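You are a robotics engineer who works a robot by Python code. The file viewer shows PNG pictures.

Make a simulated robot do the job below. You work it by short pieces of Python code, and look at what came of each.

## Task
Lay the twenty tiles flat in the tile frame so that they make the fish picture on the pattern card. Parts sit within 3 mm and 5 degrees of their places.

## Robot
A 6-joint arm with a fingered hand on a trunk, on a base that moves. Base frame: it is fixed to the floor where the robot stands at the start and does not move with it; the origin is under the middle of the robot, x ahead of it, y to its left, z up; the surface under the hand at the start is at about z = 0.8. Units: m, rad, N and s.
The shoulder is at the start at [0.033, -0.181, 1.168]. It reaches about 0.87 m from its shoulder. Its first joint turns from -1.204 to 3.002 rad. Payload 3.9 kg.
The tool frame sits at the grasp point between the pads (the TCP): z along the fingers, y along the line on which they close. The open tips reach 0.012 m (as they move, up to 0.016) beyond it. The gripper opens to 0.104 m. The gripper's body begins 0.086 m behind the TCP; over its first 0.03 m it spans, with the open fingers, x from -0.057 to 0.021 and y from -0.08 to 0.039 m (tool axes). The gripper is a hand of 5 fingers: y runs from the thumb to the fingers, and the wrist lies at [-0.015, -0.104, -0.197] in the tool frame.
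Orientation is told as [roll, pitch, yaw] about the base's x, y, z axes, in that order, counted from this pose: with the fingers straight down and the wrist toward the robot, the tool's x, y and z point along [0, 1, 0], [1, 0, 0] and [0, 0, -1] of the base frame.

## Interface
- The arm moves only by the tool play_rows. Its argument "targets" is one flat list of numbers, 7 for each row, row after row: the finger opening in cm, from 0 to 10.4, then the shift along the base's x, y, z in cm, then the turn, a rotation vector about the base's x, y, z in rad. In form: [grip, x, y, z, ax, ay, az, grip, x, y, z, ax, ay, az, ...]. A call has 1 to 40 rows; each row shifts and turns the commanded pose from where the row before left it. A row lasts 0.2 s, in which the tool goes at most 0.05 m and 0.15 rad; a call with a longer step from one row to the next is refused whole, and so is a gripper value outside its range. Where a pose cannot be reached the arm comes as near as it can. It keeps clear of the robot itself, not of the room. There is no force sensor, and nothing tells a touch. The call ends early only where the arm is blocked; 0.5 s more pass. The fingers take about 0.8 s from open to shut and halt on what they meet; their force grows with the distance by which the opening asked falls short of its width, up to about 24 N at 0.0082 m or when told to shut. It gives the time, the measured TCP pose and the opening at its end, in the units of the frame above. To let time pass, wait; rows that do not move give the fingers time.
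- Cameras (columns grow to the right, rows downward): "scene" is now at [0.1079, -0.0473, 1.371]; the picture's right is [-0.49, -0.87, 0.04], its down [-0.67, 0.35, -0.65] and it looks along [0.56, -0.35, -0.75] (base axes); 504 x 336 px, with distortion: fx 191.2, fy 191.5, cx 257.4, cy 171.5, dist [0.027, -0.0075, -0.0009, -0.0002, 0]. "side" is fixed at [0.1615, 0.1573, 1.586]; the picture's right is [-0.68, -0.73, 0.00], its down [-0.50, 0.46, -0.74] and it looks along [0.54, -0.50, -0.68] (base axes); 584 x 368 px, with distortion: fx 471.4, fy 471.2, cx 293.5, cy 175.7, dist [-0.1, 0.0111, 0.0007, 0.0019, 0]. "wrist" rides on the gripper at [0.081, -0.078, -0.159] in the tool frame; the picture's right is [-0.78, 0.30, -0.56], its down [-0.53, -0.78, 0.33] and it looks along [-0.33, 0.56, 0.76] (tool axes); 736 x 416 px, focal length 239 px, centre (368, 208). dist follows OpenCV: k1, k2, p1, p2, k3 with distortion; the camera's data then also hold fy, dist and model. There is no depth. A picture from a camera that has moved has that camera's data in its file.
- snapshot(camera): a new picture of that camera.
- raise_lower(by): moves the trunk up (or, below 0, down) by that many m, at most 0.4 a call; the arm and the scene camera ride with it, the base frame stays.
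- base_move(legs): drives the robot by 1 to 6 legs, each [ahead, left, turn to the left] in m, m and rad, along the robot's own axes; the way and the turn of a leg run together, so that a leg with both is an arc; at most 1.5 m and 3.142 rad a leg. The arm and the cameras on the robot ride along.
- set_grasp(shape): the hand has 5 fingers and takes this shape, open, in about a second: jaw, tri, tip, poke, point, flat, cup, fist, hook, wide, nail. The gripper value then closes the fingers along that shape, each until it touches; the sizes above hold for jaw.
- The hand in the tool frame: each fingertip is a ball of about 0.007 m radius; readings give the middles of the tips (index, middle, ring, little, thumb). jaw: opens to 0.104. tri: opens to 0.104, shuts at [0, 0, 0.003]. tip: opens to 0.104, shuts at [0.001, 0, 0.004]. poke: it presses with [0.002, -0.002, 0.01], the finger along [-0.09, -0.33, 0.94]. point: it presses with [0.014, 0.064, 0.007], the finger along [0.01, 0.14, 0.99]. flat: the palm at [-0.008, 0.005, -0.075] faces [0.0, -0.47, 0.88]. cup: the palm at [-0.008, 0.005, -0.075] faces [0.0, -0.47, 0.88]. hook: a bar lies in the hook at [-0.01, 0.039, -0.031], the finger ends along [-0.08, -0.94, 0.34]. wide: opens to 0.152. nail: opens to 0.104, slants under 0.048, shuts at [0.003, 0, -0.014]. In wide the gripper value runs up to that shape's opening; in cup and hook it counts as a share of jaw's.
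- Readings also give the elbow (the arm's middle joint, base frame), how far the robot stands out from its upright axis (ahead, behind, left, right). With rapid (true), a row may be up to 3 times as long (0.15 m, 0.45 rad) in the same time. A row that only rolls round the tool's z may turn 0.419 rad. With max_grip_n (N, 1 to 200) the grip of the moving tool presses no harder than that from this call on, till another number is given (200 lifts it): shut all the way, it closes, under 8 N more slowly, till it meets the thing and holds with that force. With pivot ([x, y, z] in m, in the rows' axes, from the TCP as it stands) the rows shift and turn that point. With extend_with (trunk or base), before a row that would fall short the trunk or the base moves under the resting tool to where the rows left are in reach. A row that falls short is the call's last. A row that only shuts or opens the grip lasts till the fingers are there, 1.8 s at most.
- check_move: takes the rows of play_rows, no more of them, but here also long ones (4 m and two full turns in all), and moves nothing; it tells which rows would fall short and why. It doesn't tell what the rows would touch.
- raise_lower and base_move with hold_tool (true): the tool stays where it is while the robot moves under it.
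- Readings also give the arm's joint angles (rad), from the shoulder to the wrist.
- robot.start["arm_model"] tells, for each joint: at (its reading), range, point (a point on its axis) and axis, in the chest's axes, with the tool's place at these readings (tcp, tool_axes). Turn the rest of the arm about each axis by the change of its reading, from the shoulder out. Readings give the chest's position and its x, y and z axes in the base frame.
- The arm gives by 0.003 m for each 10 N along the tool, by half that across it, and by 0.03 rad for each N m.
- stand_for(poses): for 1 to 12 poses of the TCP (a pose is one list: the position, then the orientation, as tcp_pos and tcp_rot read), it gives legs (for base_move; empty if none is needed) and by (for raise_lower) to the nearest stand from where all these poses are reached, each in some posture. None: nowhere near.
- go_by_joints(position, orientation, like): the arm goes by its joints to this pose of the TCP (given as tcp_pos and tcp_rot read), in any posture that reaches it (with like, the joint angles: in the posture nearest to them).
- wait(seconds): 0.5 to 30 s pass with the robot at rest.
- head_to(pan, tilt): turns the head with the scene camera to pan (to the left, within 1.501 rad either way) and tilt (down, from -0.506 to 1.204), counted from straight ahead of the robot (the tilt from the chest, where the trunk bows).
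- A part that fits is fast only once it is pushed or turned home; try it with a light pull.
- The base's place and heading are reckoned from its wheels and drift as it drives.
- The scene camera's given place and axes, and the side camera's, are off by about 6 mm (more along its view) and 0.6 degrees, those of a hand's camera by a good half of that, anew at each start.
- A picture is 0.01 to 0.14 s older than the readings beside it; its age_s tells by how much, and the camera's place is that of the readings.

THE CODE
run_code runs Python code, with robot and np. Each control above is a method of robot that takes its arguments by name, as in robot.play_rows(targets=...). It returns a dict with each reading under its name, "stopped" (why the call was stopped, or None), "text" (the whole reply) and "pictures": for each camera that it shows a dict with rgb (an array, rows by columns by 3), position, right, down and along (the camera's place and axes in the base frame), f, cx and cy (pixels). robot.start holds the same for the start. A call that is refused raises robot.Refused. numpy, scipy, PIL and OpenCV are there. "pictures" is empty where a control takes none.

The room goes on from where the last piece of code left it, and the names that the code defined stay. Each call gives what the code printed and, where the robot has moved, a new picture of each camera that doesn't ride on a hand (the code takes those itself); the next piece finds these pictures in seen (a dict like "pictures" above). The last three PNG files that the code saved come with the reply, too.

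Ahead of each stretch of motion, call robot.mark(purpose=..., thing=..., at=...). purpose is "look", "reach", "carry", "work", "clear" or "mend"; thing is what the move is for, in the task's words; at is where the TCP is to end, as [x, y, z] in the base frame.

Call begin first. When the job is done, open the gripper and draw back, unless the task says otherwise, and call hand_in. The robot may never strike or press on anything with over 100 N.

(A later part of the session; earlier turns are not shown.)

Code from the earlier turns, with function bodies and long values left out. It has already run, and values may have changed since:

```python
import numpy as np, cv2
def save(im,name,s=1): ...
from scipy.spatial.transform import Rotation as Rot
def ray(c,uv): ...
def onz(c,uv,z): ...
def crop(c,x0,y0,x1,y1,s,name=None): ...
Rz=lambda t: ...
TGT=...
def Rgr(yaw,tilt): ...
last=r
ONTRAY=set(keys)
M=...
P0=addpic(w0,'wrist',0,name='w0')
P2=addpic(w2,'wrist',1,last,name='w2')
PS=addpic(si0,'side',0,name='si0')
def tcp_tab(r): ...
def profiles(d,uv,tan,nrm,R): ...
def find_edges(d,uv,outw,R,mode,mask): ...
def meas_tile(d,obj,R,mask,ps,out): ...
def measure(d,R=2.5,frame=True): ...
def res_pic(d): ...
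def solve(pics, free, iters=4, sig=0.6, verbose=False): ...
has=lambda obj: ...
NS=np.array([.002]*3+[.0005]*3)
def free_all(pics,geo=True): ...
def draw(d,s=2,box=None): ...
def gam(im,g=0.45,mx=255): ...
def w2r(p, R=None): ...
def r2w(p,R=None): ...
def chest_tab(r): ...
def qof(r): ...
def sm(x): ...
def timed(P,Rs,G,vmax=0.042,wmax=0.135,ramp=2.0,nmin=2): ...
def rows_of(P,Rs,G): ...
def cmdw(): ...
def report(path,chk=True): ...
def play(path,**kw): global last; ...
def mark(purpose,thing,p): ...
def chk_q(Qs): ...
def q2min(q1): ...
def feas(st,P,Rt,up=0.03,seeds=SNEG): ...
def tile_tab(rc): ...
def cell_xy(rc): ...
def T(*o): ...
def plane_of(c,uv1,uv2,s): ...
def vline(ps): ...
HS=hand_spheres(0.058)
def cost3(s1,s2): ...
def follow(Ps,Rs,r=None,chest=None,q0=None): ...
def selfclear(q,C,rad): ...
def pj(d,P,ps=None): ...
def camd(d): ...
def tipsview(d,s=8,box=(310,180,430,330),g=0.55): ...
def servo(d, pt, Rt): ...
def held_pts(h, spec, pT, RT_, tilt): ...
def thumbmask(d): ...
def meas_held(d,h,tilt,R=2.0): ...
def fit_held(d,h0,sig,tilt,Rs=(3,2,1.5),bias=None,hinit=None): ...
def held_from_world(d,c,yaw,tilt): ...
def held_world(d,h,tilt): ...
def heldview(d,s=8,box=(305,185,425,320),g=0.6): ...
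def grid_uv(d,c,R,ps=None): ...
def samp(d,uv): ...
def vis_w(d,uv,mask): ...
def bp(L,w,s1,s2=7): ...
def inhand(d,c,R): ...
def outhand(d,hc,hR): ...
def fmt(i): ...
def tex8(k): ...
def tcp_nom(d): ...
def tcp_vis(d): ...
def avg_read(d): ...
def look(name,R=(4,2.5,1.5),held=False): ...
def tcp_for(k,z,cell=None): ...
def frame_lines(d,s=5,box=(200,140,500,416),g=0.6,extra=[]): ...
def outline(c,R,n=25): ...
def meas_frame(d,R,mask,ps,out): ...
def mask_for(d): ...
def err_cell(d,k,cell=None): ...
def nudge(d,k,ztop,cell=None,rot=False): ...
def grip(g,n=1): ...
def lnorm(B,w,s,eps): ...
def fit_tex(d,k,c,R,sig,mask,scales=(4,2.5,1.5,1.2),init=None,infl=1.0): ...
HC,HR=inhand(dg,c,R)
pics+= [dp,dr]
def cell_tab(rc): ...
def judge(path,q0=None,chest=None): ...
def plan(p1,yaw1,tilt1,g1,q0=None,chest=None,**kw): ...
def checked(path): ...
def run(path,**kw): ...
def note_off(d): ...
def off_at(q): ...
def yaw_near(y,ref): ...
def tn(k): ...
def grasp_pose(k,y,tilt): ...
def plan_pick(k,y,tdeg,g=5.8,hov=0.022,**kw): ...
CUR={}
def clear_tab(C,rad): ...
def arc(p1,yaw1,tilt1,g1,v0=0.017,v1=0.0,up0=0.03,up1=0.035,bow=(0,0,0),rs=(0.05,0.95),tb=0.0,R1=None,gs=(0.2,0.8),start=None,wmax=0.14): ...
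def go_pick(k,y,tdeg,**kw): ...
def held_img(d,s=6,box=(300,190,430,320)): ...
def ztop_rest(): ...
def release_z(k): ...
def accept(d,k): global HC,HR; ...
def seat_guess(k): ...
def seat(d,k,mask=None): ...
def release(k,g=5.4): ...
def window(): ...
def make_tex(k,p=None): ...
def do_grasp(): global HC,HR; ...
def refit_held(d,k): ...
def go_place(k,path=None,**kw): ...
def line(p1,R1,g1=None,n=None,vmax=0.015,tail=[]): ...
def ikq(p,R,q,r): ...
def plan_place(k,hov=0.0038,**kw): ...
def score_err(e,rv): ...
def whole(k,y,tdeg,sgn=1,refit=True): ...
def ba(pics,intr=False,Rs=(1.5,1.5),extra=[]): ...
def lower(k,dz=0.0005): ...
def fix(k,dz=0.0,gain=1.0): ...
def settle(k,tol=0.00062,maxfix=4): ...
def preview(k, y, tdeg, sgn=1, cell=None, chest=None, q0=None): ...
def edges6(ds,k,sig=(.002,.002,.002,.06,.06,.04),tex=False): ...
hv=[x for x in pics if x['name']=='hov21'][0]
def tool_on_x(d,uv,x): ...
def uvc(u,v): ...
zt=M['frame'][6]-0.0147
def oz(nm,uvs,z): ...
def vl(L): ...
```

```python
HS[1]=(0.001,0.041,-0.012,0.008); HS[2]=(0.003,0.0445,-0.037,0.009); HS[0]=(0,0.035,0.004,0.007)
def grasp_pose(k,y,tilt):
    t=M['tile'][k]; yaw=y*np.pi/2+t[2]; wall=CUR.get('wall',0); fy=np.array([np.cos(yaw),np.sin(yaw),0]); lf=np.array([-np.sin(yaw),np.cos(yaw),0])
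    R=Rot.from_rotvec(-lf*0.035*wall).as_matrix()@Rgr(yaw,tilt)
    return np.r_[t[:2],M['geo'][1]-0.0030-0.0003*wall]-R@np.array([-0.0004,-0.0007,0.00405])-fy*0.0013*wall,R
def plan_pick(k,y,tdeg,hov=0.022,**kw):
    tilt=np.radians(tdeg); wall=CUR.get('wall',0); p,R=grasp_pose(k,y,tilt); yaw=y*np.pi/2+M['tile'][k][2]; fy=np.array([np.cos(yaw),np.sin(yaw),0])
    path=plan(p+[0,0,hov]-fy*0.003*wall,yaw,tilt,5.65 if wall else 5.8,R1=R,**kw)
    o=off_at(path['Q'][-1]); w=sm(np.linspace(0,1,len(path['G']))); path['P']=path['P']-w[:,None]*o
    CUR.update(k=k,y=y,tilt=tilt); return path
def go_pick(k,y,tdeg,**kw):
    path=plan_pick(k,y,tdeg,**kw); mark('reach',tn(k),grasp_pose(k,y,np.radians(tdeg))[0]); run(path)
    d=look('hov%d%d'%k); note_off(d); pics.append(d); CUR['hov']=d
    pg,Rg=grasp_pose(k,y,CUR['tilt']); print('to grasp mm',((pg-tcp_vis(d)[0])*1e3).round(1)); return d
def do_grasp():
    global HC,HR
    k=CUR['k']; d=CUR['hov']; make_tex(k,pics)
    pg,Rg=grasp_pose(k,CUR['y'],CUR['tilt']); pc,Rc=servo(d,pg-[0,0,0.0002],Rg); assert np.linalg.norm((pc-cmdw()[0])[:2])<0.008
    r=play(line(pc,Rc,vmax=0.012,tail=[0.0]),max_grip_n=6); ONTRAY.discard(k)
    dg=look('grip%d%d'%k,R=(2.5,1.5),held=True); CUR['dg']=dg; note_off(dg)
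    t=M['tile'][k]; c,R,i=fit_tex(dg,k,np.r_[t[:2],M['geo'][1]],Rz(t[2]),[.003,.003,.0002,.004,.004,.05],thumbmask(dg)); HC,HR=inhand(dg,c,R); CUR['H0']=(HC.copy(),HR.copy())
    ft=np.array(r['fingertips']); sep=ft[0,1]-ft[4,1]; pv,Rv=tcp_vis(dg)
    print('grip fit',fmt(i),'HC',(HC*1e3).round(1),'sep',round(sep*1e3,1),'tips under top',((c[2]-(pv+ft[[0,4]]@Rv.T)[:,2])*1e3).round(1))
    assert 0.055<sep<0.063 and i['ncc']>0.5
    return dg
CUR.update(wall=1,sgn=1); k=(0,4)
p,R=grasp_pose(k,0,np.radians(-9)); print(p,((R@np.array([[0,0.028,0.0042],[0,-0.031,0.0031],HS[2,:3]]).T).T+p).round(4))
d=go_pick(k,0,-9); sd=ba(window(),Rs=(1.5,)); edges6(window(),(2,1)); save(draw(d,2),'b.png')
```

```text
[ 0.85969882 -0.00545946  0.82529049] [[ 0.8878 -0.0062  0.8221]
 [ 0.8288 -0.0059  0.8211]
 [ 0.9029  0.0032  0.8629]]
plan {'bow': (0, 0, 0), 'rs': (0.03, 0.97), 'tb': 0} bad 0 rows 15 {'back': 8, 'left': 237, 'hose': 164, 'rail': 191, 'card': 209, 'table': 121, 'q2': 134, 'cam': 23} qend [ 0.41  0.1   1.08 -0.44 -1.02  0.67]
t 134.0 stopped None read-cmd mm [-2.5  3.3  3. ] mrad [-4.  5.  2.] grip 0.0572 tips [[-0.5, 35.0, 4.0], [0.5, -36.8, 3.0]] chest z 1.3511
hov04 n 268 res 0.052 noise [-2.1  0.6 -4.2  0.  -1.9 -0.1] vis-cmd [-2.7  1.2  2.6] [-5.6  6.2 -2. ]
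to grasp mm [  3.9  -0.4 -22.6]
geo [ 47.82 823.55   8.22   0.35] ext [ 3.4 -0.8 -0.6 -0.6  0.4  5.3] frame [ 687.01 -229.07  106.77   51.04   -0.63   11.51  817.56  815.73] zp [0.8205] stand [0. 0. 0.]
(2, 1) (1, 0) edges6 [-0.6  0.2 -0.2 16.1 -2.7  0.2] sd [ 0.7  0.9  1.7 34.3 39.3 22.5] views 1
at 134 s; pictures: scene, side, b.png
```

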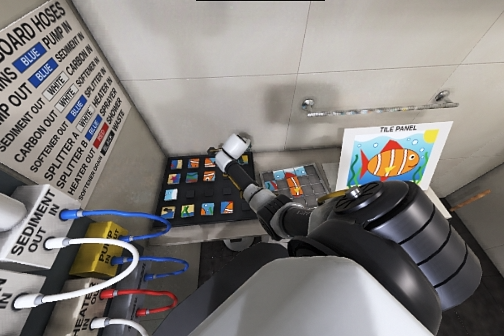

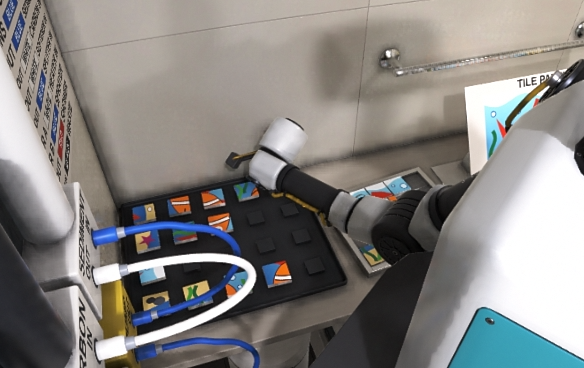

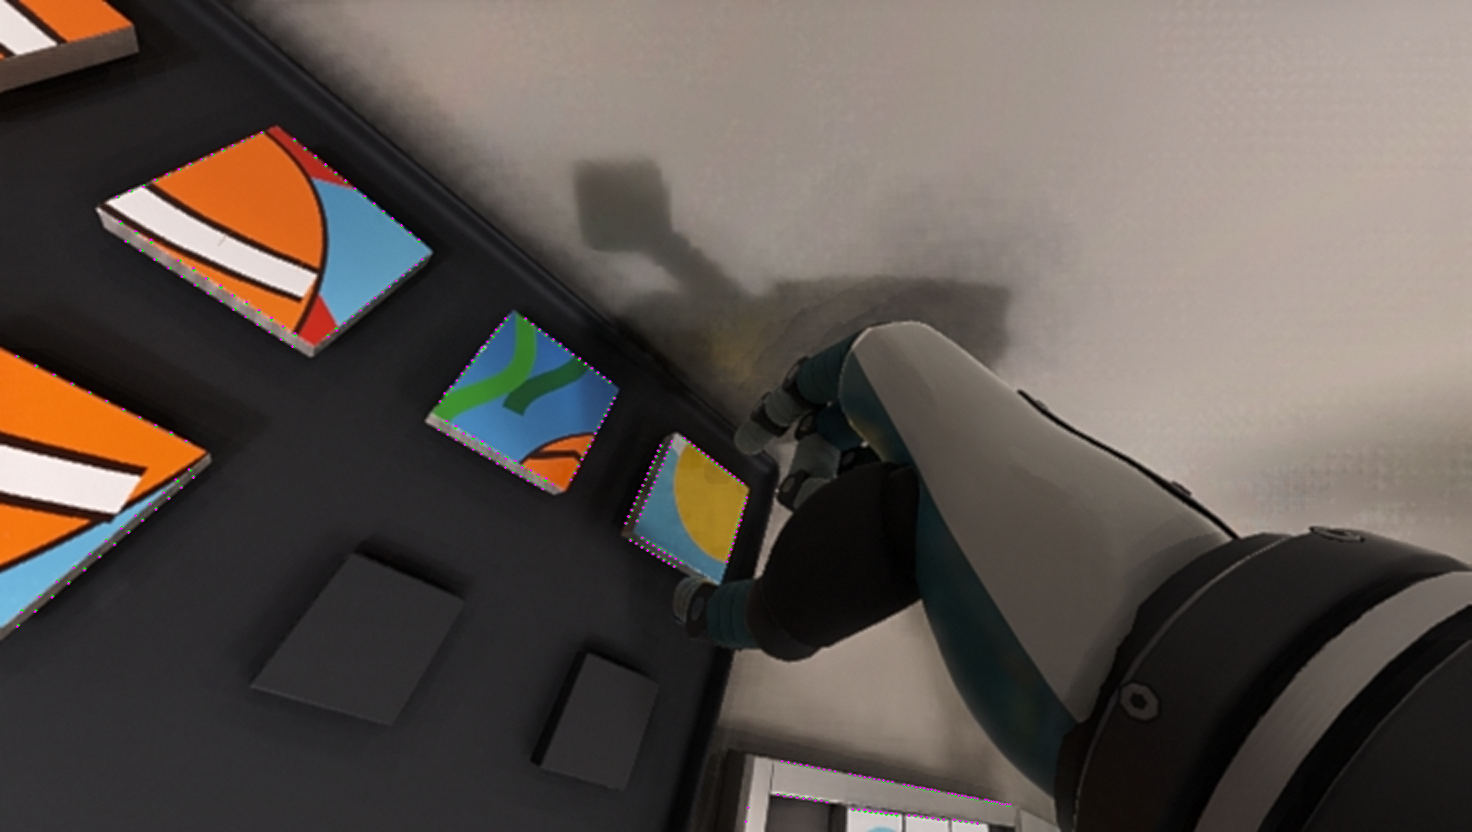

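```python
_free_all=free_all
def free_all(pics,geo=True):
    F=_free_all(pics); F[0]=(M['ext'],np.array([3.4,-0.8,-0.6,0,0,4.3])*1e-3,[.002]*3+[.0004]*3,lambda d:d['kind']=='wrist'); return F
sd=ba(window(),Rs=(1.5,))
do_grasp(); save(held_img(CUR['dg']),'c.png'); go_place(k); assert not CUR['big']
s=settle(k); save(held_img(CUR['at'],8),'a.png'); assert s<0.00065
dr=release(k); edges6(window(),(2,1))
```

```text
geo [ 47.82 824.52   8.23   0.34] ext [ 3.4 -0.9 -0.7 -0.1  0.1  4.5] frame [ 686.97 -229.11  106.82   51.05   -0.64   11.51  818.52  816.71] zp [0.8215] stand [0. 0. 0.]
t 136.4 stopped None read-cmd mm [-1.3 -0.2  3.1] mrad [ 0.  2. -4.] grip 0.0427 tips [[-0.3, 28.1, 4.1], [0.9, -30.6, 2.5]] chest z 1.3511
grip04 n 192 res 0.074 noise [ 0.7 -0.7  1.1  0.1  0.6 -0.2] vis-cmd [-2.   1.3  2.4] [ 1.8  1.9 -0.8]
grip fit x [ -0.6   0.1   0.    0.6   0.8 -11.6] sd [0.1 0.2 0.2 3.9 3.9 7. ] vis 0.76 ncc 0.906 HC [-0.7 -0.6  0.2] sep 58.7 tips under top [2.8 3.6]
plan {'bow': (0, 0, 0), 'rs': (0.03, 0.97), 'tb': 0} bad 0 rows 13 {'back': 2, 'left': 239, 'hose': 172, 'rail': 83, 'card': 23, 'table': 120, 'q2': 268, 'cam': 19} qend [-0.5   0.9   1.56  0.16 -0.61  0.95]
t 140.7 stopped None read-cmd mm [-2.3  1.4  2.8] mrad [-1.  1.  0.] grip 0.0425 tips [[-0.3, 28.1, 4.1], [0.9, -30.6, 2.5]] chest z 1.3521
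over04 n 345 res 0.1 noise [ 0.7 -0.6  2.7 -0.1 -0.2  0.9] vis-cmd [-1.9  0.6  3.4] [-1.1  0.2  5.8]
 held x [-0.2 -0.2 -0.   9.8 11.7 -1.6] sd [ 0.2  0.2  0.2 14.6 14.6 12.4] vis 0.76 ncc 0.883
tile-cell (up,left) mm [-0.39 -0.58] top over rim 15.57 rot mrad [10.  10.9  4.3]
t 141.8 stopped None read-cmd mm [-1.8  1.7  4.8] mrad [-1.  3.  0.] grip 0.0425 tips [[-0.3, 28.1, 4.1], [0.9, -30.6, 2.5]] chest z 1.3521
at04 n 317 res 0.105 noise [ 0.6 -1.3  3.1  0.9 -0.1  0. ] vis-cmd [-1.4  1.3  3.4] [-1.8  0.8  5.3]
 held x [-0.2 -0.3  0.   9.8 12.6 -2. ] sd [ 0.2  0.2  0.2 14.6 14.4 12.4] vis 0.76 ncc 0.882
tile-cell (up,left) mm [0.54 0.6 ] top over rim 10.89 rot mrad [ 9.3 12.4  3.3]
t 143.1 stopped None read-cmd mm [-1.8  1.9  5. ] mrad [-1.  3.  0.] grip 0.0541 tips [[0.2, 33.6, 3.7], [0.2, -34.9, 3.3]] chest z 1.3521
rel04 n 323 res 0.105 noise [ 0.6 -1.6  3.3  0.9 -0.1 -0.1] vis-cmd [-1.3  1.4  3.5] [-1.8  0.4  5.6]
 seat (0, 4) flat [ 0.8 -0.1  0.   0.   0.  -1.6] sd [0.1 0.2 0.1 1.  1.  8.3] vis 0.73 ncc 0.886
 seat (0, 4) free [ 0.4  0.4  0.4 35.8 20.5  3.6] sd [ 0.6  0.5  1.  22.9 23.1 19.5] vis 0.74 ncc 0.886
 edges [0.62 0.09]
(2, 1) (1, 0) edges6 [-0.6  0.2 -0.2 15.5 -2.   0. ] sd [ 0.6  0.9  1.7 34.4 39.3 22.5] views 1
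at 143 s; pictures: scene, side, c.png, a.png
```

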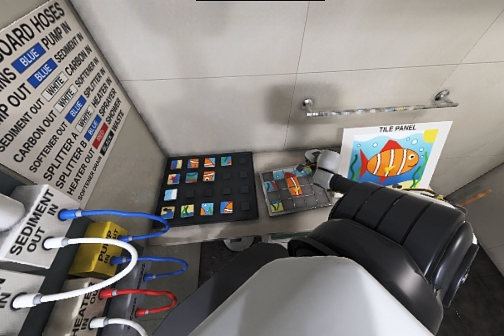

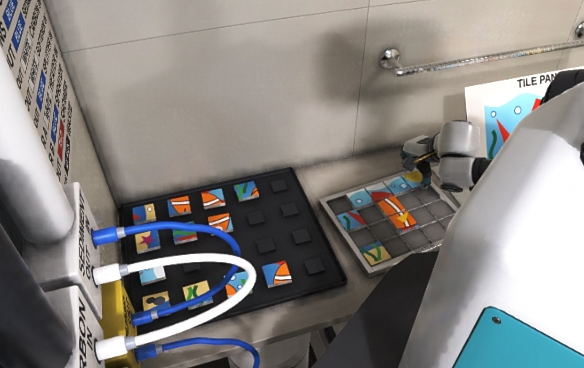

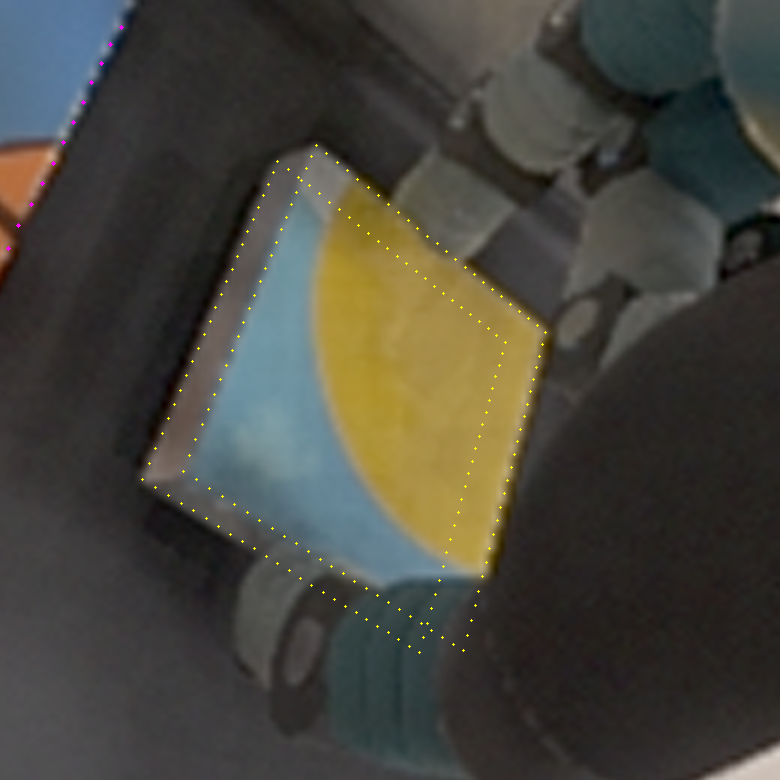

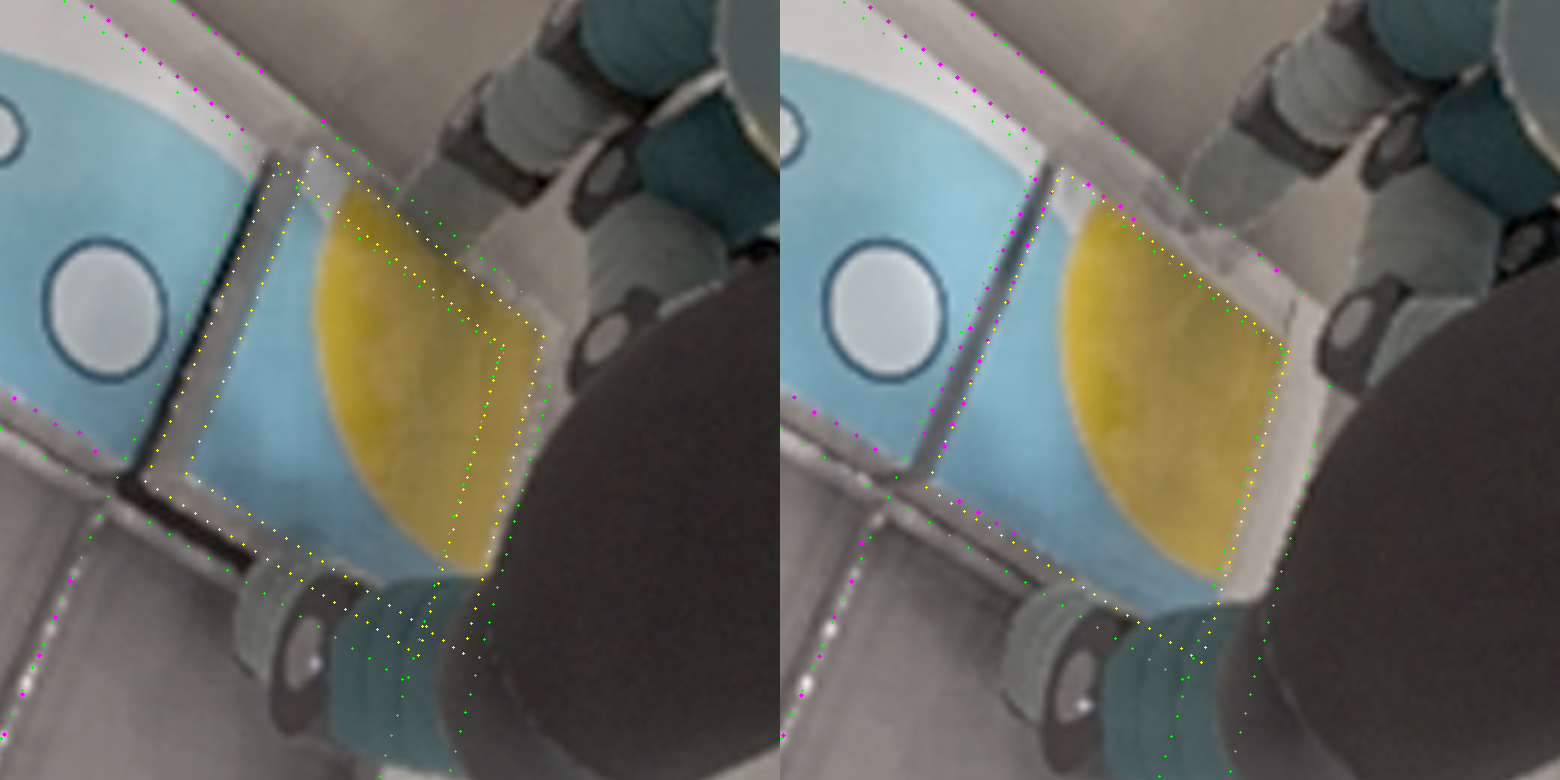

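```python
o3=[x for x in pics if x['name']=='over03'][0]; h13=[x for x in pics if x['name']=='hov13'][0]
save(crop(o3,460,0,700,220,5),'a.png'); save(crop(h13,410,0,560,130,7),'b.png')
```

```text
at 143 s; pictures: a.png, b.png
```

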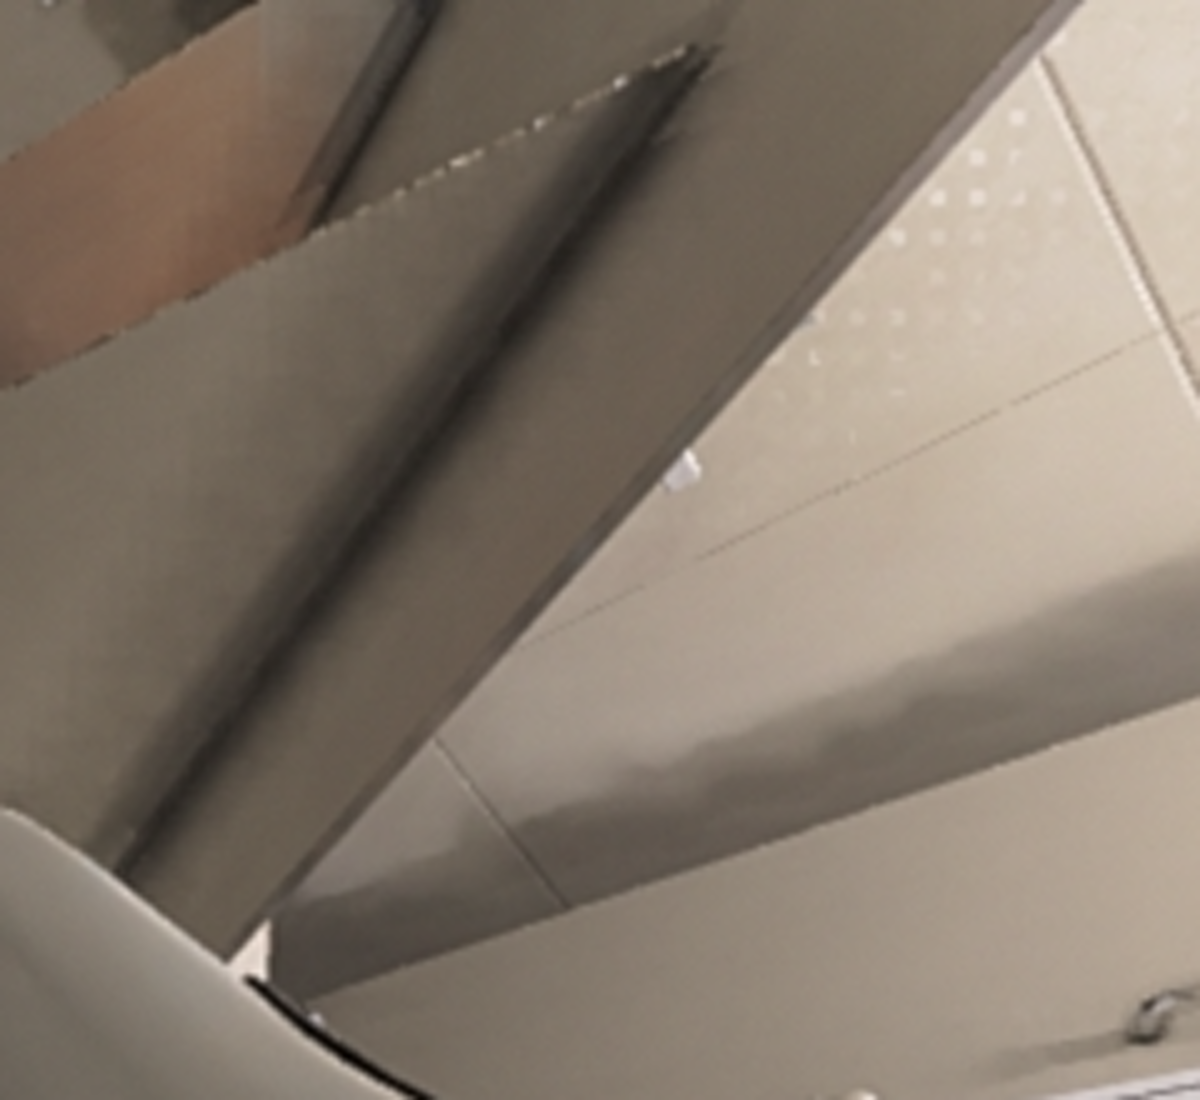

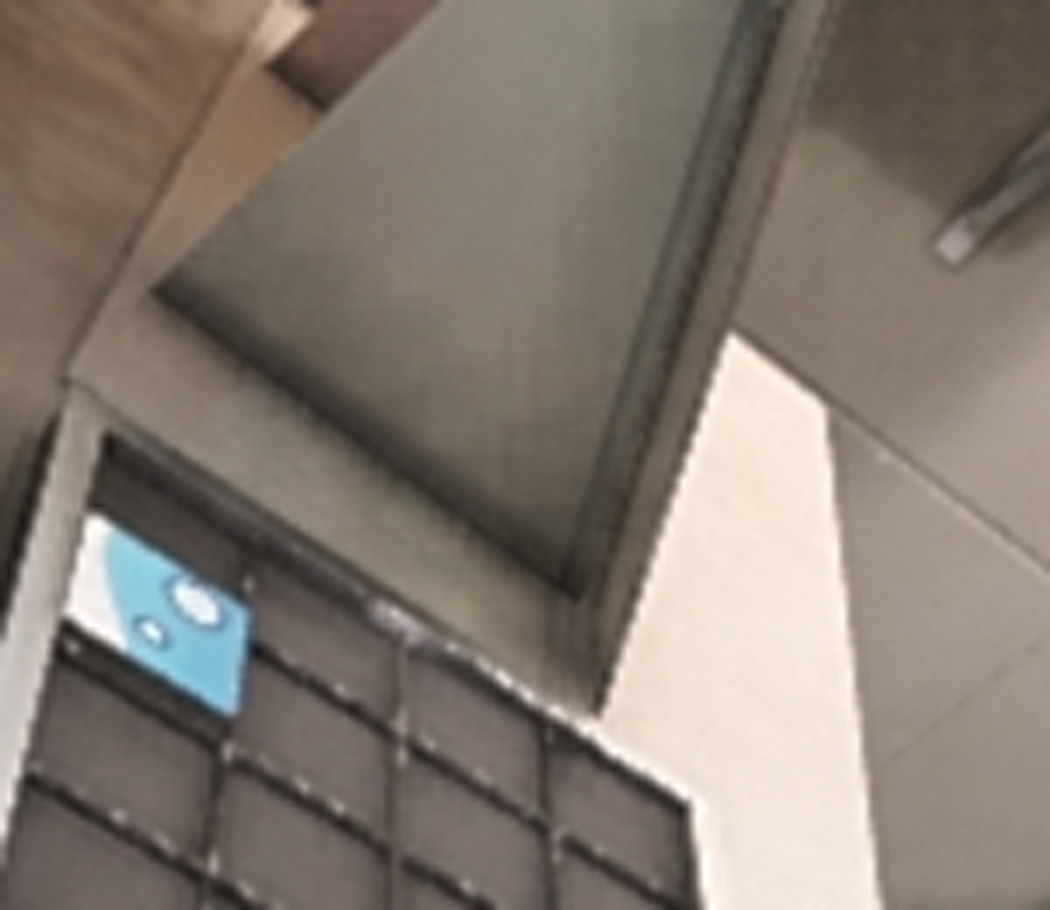

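```python
for x in (o3,h13): measure(x,2); solve([x],[(x['noise'],np.zeros(6),NS*1.5,lambda d:True)],2)
L=[plane_of(camd(o3),(460*5+1085,0),(460*5+232,957),5),plane_of(camd(h13),(410*7+838,0),(410*7+604,712),7),plane_of(camd(PS),(1421,660),(1404,420),3),plane_of(camd(P0),(765,738),(828,830),2)]
A=np.array([p[0] for p in L]); b=np.array([p[1] for p in L]); print(A.round(2))
for z in (0.81,0.87,0.95,1.07):
    s,res_,_,_=np.linalg.lstsq(A[:,:2],b-A[:,2]*z,rcond=None); print(z,s.round(4),((A@np.r_[s,z]-b)*1e3).round(1))
CUR.update(wall=0,sgn=-1)
for td in (-12,-15,-18,-22): preview((0,3),1,td)
```

```text
[[ 0.8  -0.4  -0.46]
 [ 0.86 -0.12 -0.5 ]
 [-0.49 -0.82  0.29]
 [-0.93  0.04 -0.38]]
0.81 [ 0.6263 -0.394 ] [-0.9  0.3  0.3 -0.7]
0.87 [ 0.6405 -0.3923] [-17.5 -17.7   9.2 -36.4]
0.95 [ 0.6596 -0.39  ] [-39.7 -41.7  21.  -84. ]
1.07 [ 0.6882 -0.3865] [ -73.   -77.8   38.7 -155.5]
(0, 3) 1 -12 q[ 0.73  0.24  0.67  0.78 -1.05 -1.46] env back 12 q2 0.48 cam 53 | q[-0.18  0.61  1.55  0.12 -1.84  1.96] env card 9 q2 0.57 cam 72
(0, 3) 1 -15 q[ 0.66  0.23  0.78  0.76 -1.03 -1.44] env back 14 q2 0.46 cam 52 | q[-0.14  0.6   1.5   0.12 -1.87  1.9 ] env card 9 q2 0.56 cam 71
(0, 3) 1 -18 q[ 0.6   0.23  0.87  0.74 -1.   -1.43] env back 17 q2 0.45 cam 53 | q[-0.1   0.59  1.46  0.11 -1.9   1.85] env card 9 q2 0.55 cam 70
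(0, 3) 1 -22 q[ 0.54  0.22  0.96  0.71 -0.96 -1.43] env back 21 q2 0.42 cam 55 | q[-0.04  0.58  1.38  0.09 -1.93  1.78] env card 10 q2 0.53 cam 68
at 143 s; pictures: none, as the robot has not moved
```

```python
for z in (0.81,0.87,0.95,1.07):
    s,res_,_,_=np.linalg.lstsq(A[:3,:2],b[:3]-A[:3,2]*z,rcond=None); print(z,s.round(4),((A[:3]@np.r_[s,z]-b[:3])*1e3).round(1))
    assert s[1]<-0.384
k=(0,3); dr=whole(k,1,-14,sgn=-1); edges6(window(),(2,1)); edges6(window(),(0,4))
```

```text
0.81 [ 0.6266 -0.394 ] [-0.5  0.6  0.2]
0.87 [ 0.6614 -0.3937] [-0.3  0.3  0.1]
0.95 [ 0.7078 -0.3932] [ 0. -0. -0.]
1.07 [ 0.7774 -0.3925] [ 0.5 -0.6 -0.2]
plan {'bow': (0, 0, 0), 'rs': (0.03, 0.97), 'tb': 0} bad 0 rows 16 {'back': 13, 'left': 238, 'hose': 211, 'rail': 79, 'card': 24, 'table': 119, 'q2': 469, 'cam': 2} qend [ 0.64  0.24  0.89  0.75 -1.11 -1.37]
t 147.3 stopped None read-cmd mm [-1.3  1.6  2. ] mrad [ 3.  1. -1.] grip 0.0576 tips [[-0.4, 36.9, 3.7], [-0.2, -36.3, 2.6]] chest z 1.3516
hov03 n 390 res 0.053 noise [ 0.1  0.   0.8  0.4  0.1 -0.5] vis-cmd [-2.   1.8  1.8] [2.9 2.7 0.1]
to grasp mm [ -0.4  -0.8 -21.5]
geo [ 47.8  824.45   8.26   0.34] ext [ 3.6 -0.9 -0.8 -0.1  0.2  4.6] frame [ 686.97 -229.14  106.79   51.08   -0.68   11.52  818.4   816.56] zp [0.8214] stand [0. 0. 0.]
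t 149.7 stopped None read-cmd mm [-1.7  0.   4.3] mrad [-3.  1. -0.] grip 0.0419 tips [[-0.1, 27.2, 4.6], [0.3, -31.3, 2.9]] chest z 1.3516
grip03 n 332 res 0.058 noise [-0.4  0.4 -1.   0.3  0.9 -0.4] vis-cmd [-2.3  0.9  3.2] [-3.8  1.1 -0.6]
grip fit x [-0.2 -1.2 -0.  -0.1  1.3 -2.4] sd [0.2 0.1 0.2 3.1 3.1 2.9] vis 0.77 ncc 0.948 HC [-0.8 -1.1  2.2] sep 58.5 tips under top [2.7 0.8]
plan {'bow': (0, 0, 0), 'rs': (0.03, 0.97), 'tb': 0} bad 0 rows 26 {'back': 11, 'left': 239, 'hose': 207, 'rail': 76, 'card': 8, 'table': 135, 'q2': 260, 'cam': 2} qend [-0.17  0.64  1.55  0.16 -1.87  1.93]
t 156.2 stopped None read-cmd mm [-2.2  1.8  3.1] mrad [-0.  1. -3.] grip 0.0417 tips [[-0.1, 27.2, 4.6], [0.3, -31.3, 2.9]] chest z 1.3506
over24 n 310 res 0.108 noise [ 0.9 -1.9  0.8 -0.1 -1.2  1. ] vis-cmd [-2.2  0.2  4. ] [ 1.7 -2.  -1.7]
 held x [ 0.6  0.5 -0.1  1.1 -7.  -2.1] sd [0.1 0.1 0.2 4.1 4.  2.5] vis 0.76 ncc 0.903
tile-cell (up,left) mm [ 0.38 -0.1 ] top over rim 16.2 rot mrad [ 1.8 -9.2 -3.8]
t 157.3 stopped None read-cmd mm [-1.3  1.2  5.3] mrad [-1.  0.  1.] grip 0.0417 tips [[-0.1, 27.2, 4.6], [0.3, -31.3, 2.9]] chest z 1.3507
at24 n 299 res 0.114 noise [ 0.4 -1.7 -1.3 -0.5  0.3 -0.3] vis-cmd [-1.5  1.8  4.8] [ 0.4 -2.1 -0.6]
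 held x [ 0.6  0.6 -0.1 -0.5 -7.  -3.5] sd [0.1 0.1 0.2 4.2 4.  2.5] vis 0.76 ncc 0.904
tile-cell (up,left) mm [0.85 1.55] top over rim 10.2 rot mrad [-1.1 -9.  -4.1]
shift [-0.54 -1.31 -1.65]
t 158.2 stopped None read-cmd mm [-0.4  2.1  6.1] mrad [-5. -0. -0.] grip 0.0418 tips [[0.2, 25.4, 4.0], [0.5, -31.8, 3.4]] chest z 1.3509
at24+ n 296 res 0.094 noise [ 0.8 -2.5 -0.5 -0.6 -0.2  0.5] vis-cmd [-0.8  1.8  6. ] [-3.4 -3.4 -0.6]
 held x [  0.6   1.5  -0.  -13.4  -8.1  -6.5] sd [0.1 0.1 0.2 4.1 3.9 2.4] vis 0.75 ncc 0.909
tile-cell (up,left) mm [0.98 1.17] top over rim 9.75 rot mrad [-17.9  -9.7  -7.1]
shift [-0.68 -1.01 -1.2 ]
t 159.1 stopped None read-cmd mm [-0.8  2.   6.5] mrad [-7. -5.  1.] grip 0.0418 tips [[0.2, 24.6, 4.0], [-1.4, -31.9, 3.1]] chest z 1.3509
at24+ n 291 res 0.094 noise [ 0.7 -1.4 -0.3 -0.1 -0.3  0.7] vis-cmd [-0.3  1.8  7. ] [-5.5 -5.8  0.5]
 held x [ -0.1   2.3  -0.1 -20.5   1.8  21.9] sd [0.1 0.1 0.2 4.2 4.1 2.5] vis 0.74 ncc 0.91
tile-cell (up,left) mm [0.07 0.96] top over rim 9.49 rot mrad [-26.2  -1.3  22.4]
shift [ 0.02 -0.77 -0.94]
t 160.1 stopped None read-cmd mm [ 0.3 -0.2  7.9] mrad [-4. -6.  2.] grip 0.0373 tips [[-0.7, 24.7, 2.5], [-0.9, -27.0, 3.0]] chest z 1.3509
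at24+ n 284 res 0.107 noise [ 1.1 -1.8  0.  -0.6  0.2  0.3] vis-cmd [0.1 0.8 7.7] [-2.6 -9.7  3.3]
 held x [-0. -0.  0.  0. -0.  0.] sd [ 1.   1.   0.2 20.  20.  20. ] vis 0.77 ncc -0.055
tile-cell (up,left) mm [ 0.39 -0.87] top over rim 9.27 rot mrad [-23.7  -5.4   5.8]
shift [-0.38  0.66 -0.72]
t 160.7 stopped None read-cmd mm [ 0.8 -0.7  8.7] mrad [-5. -8.  1.] grip 0.0366 tips [[0.2, 23.8, 4.0], [-0.9, -27.0, 3.0]] chest z 1.3509
at24+ n 280 res 0.106 noise [ 0.8 -1.6  0.6 -0.5  0.2  0.3] vis-cmd [0.7 0.2 8.6] [ -3.6 -10.7   3.5]
 held x [-0. -0.  0.  0. -0.  0.] sd [ 1.   1.   0.2 20.  20.  20. ] vis 0.77 ncc -0.054
tile-cell (up,left) mm [ 0.68 -0.77] top over rim 9.4 rot mrad [-24.8  -6.3   6. ]
Traceback (most recent call last):
  File "code75", line 5, in <module>
    k=(0,3); dr=whole(k,1,-14,sgn=-1); edges6(window(),(2,1)); edges6(window(),(0,4))
                ~~~~~^^^^^^^^^^^^^^^^
  File "code62", line 28, in whole
    s=settle(k); save(held_img(CUR['at'],8),'a.png'); assert s<0.00065,'not centred'
                                                             ^^^^^^^^^
AssertionError: not centred
at 161 s; pictures: scene, side, b.png, a.png
```

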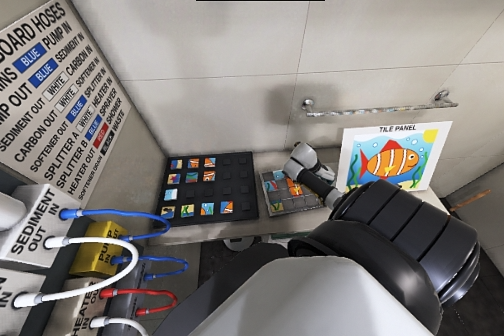

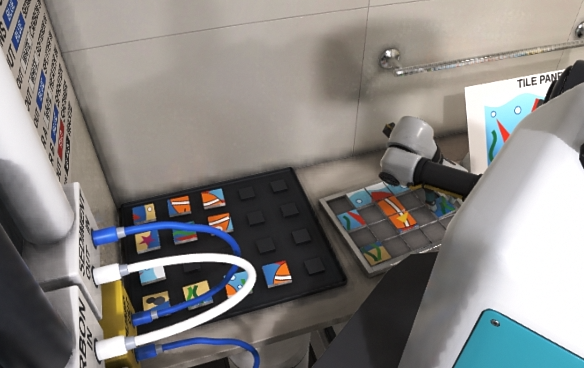

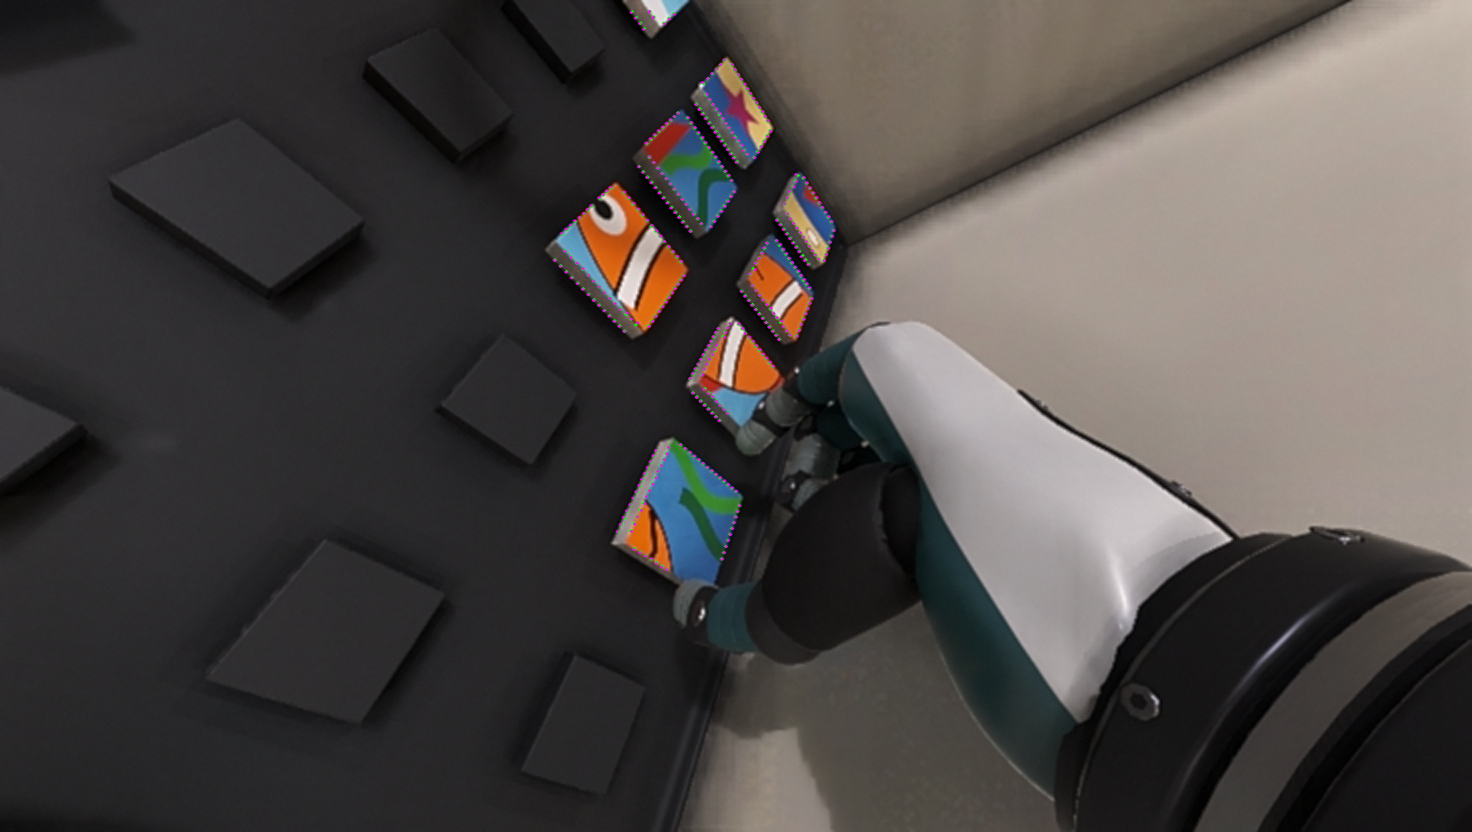

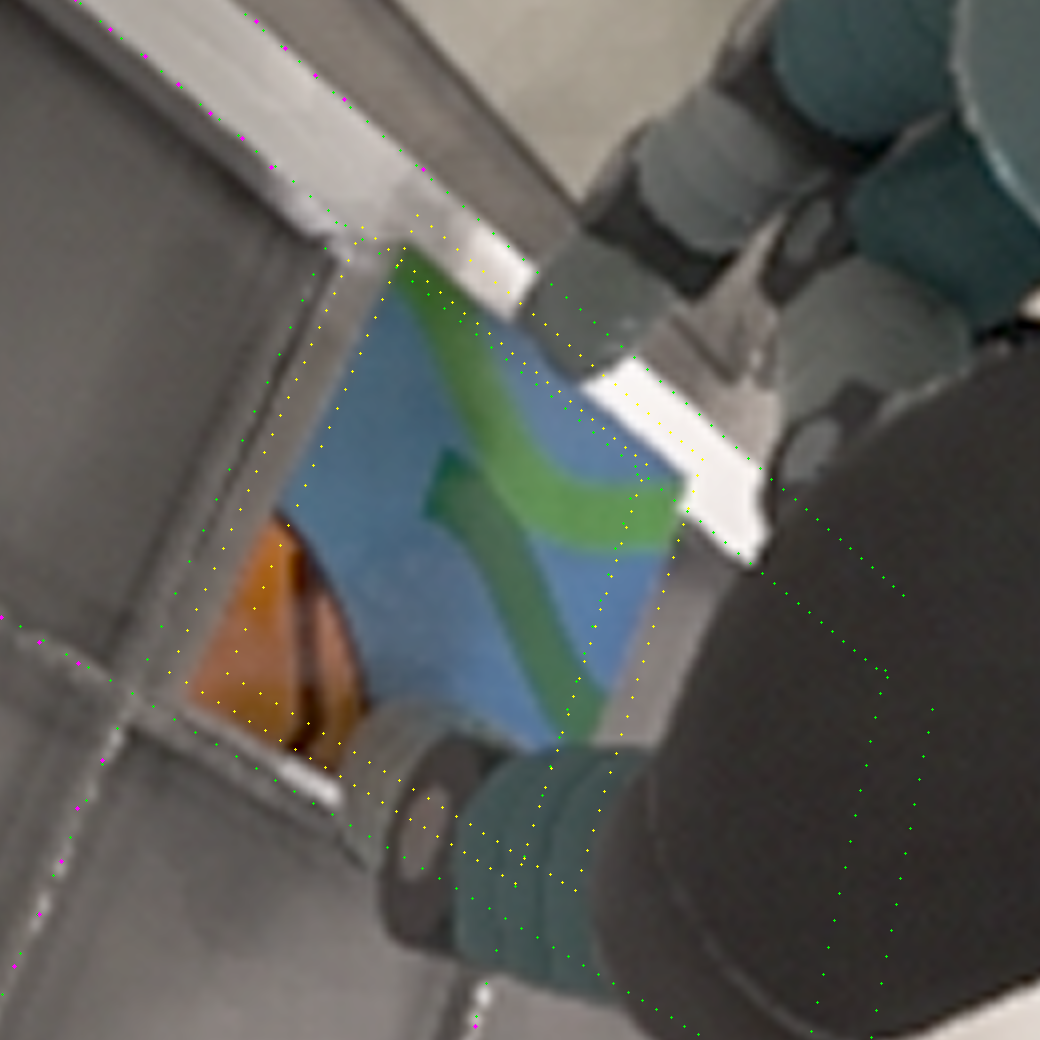

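```python
d=CUR['at']; d.pop('xmask',None); f=M['frame']
for init in ([0,0,0,0,0,0],[0,0,0.003,*(Rz(f[2])@[-0.12,0,0])]):
    c,R,i=fit_tex(d,k,*seat_guess(k),[.003,.003,.004,.15,.15,.06],thumbmask(d),init=init); x=np.r_[Rz(-f[2])@i['x'][:3],Rz(-f[2])@i['x'][3:]]; print((x*1e3).round(1),i['ncc'],(i['sd']*1e3).round(1))
pv,Rv=tcp_vis(d); ft=np.array(last['fingertips'])[[0,4]]; print('tips rel. cell',(((pv+ft@Rv.T)-np.r_[cell_xy(TGT[k]),f[6]])@Rz(f[2])*1e3).round(1))
save(np.hstack([frame_lines(d,7,(300,190,430,320),extra=[outline(c,R)]),frame_lines(d,7,(300,190,430,320),extra=[outline(*seat_guess(k))[:100]])]),'a.png')
```

```text
[  -0.8    0.3    1.9 -136.6   -3.7   14.8] 0.913 [0.4 0.3 0.6 7.9 6.5 3.7]
[  -0.9    0.3    1.8 -136.7   -3.    14.6] 0.912 [0.4 0.3 0.5 7.8 6.4 3.8]
tips rel. cell [[  0.6 -27.9   7.4]
 [  0.5  22.9   8.7]]
at 161 s; pictures: a.png
```

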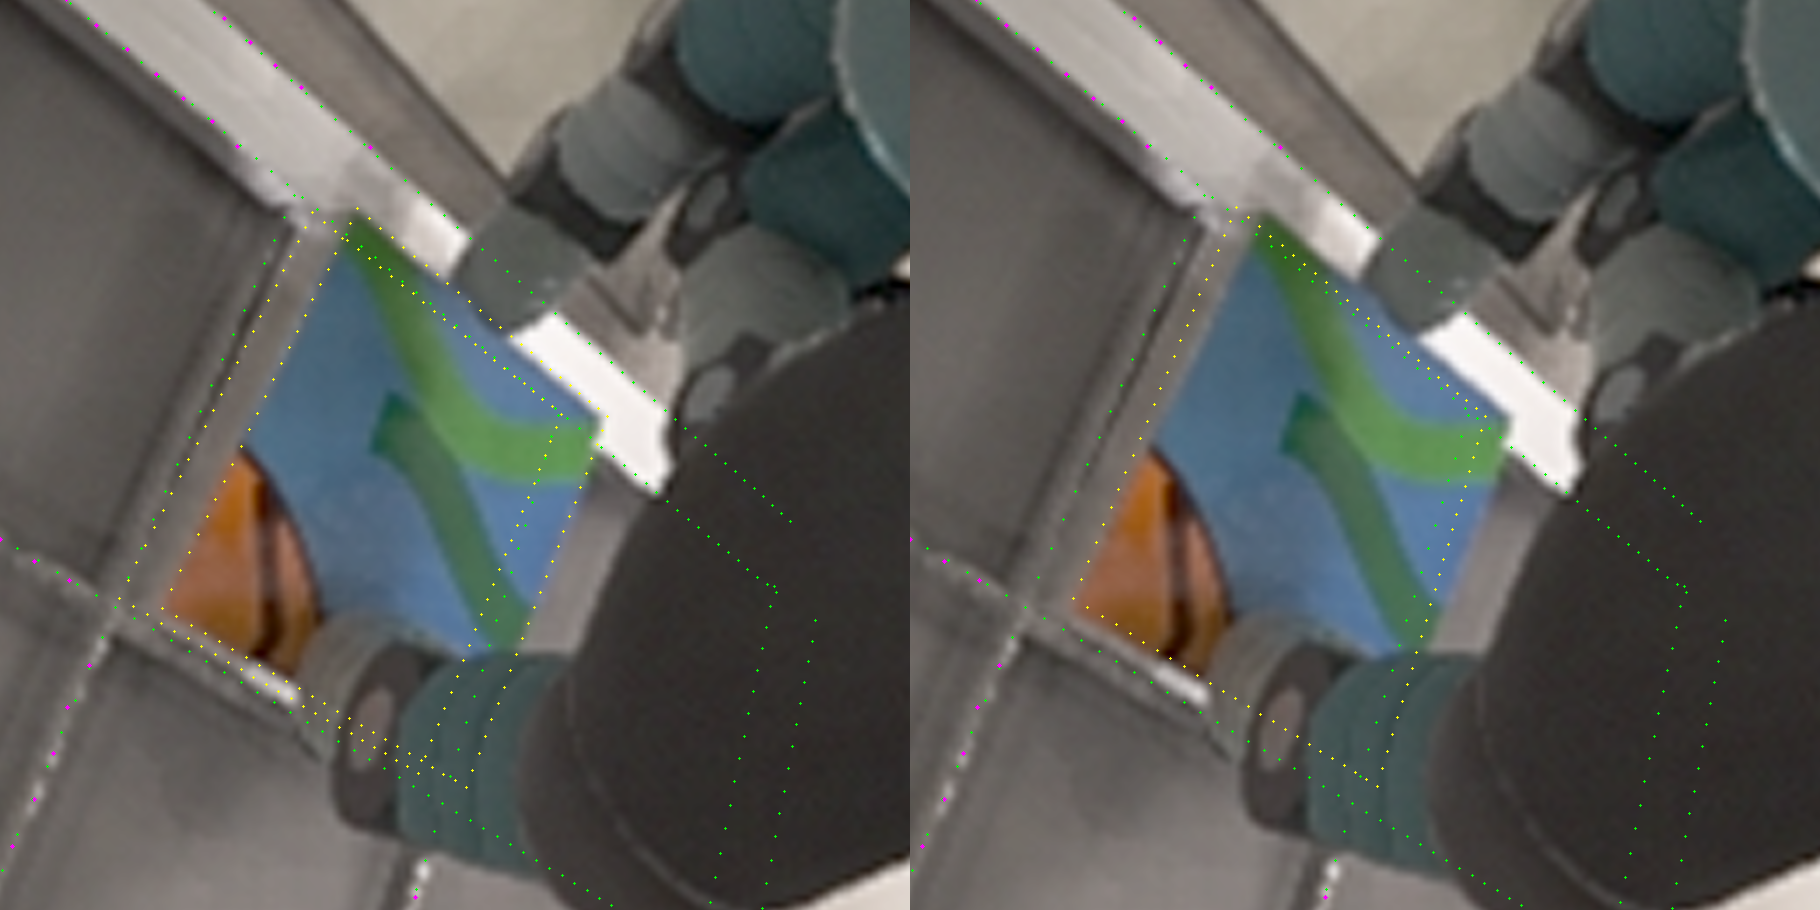

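```python
pc,Rc=cmdw(); mark('mend',tn(k),tcp_vis(d)[0]+[0,0,0.001])
r=play(dict(P=np.array([pc+[0,0,0.0025],pc+[0,0,0.0047],pc+[0,0,0.0047]]),R=np.array([Rc]*3),G=np.array([0,0,5.4])))
d=look('rel24',held=True,R=(2.5,1.5)); d.pop('xmask'); CUR['rel']=d
c,R,i=fit_tex(d,k,*seat_guess(k),[.003,.003,.004,.15,.15,.06],mask_for(d)); x=np.r_[Rz(-f[2])@i['x'][:3],Rz(-f[2])@i['x'][3:]]; print((x*1e3).round(1),i['ncc'],(i['sd']*1e3).round(1))
save(np.hstack([frame_lines(d,7,(300,190,430,320),extra=[outline(c,R)]),frame_lines(d,7,(300,190,430,320),extra=[outline(*seat_guess(k))[:100]])]),'a.png')
```

```text
t 162.6 stopped None read-cmd mm [-1.   0.8  4. ] mrad [ 4. -4.  3.] grip 0.0547 tips [[-0.1, 33.9, 4.4], [0.3, -34.7, 2.3]] chest z 1.351
rel24 n 297 res 0.122 noise [-0.1 -2.5 -1.  -0.6 -0.2 -0.2] vis-cmd [-1.8  1.   3.6] [ 4.2 -6.5  2.5]
[-0.6 -0.2  0.1  6.   0.  -0.2] 0.948 [0.4 0.3 0.5 5.5 4.7 2.9]
at 163 s; pictures: scene, side, a.png
```

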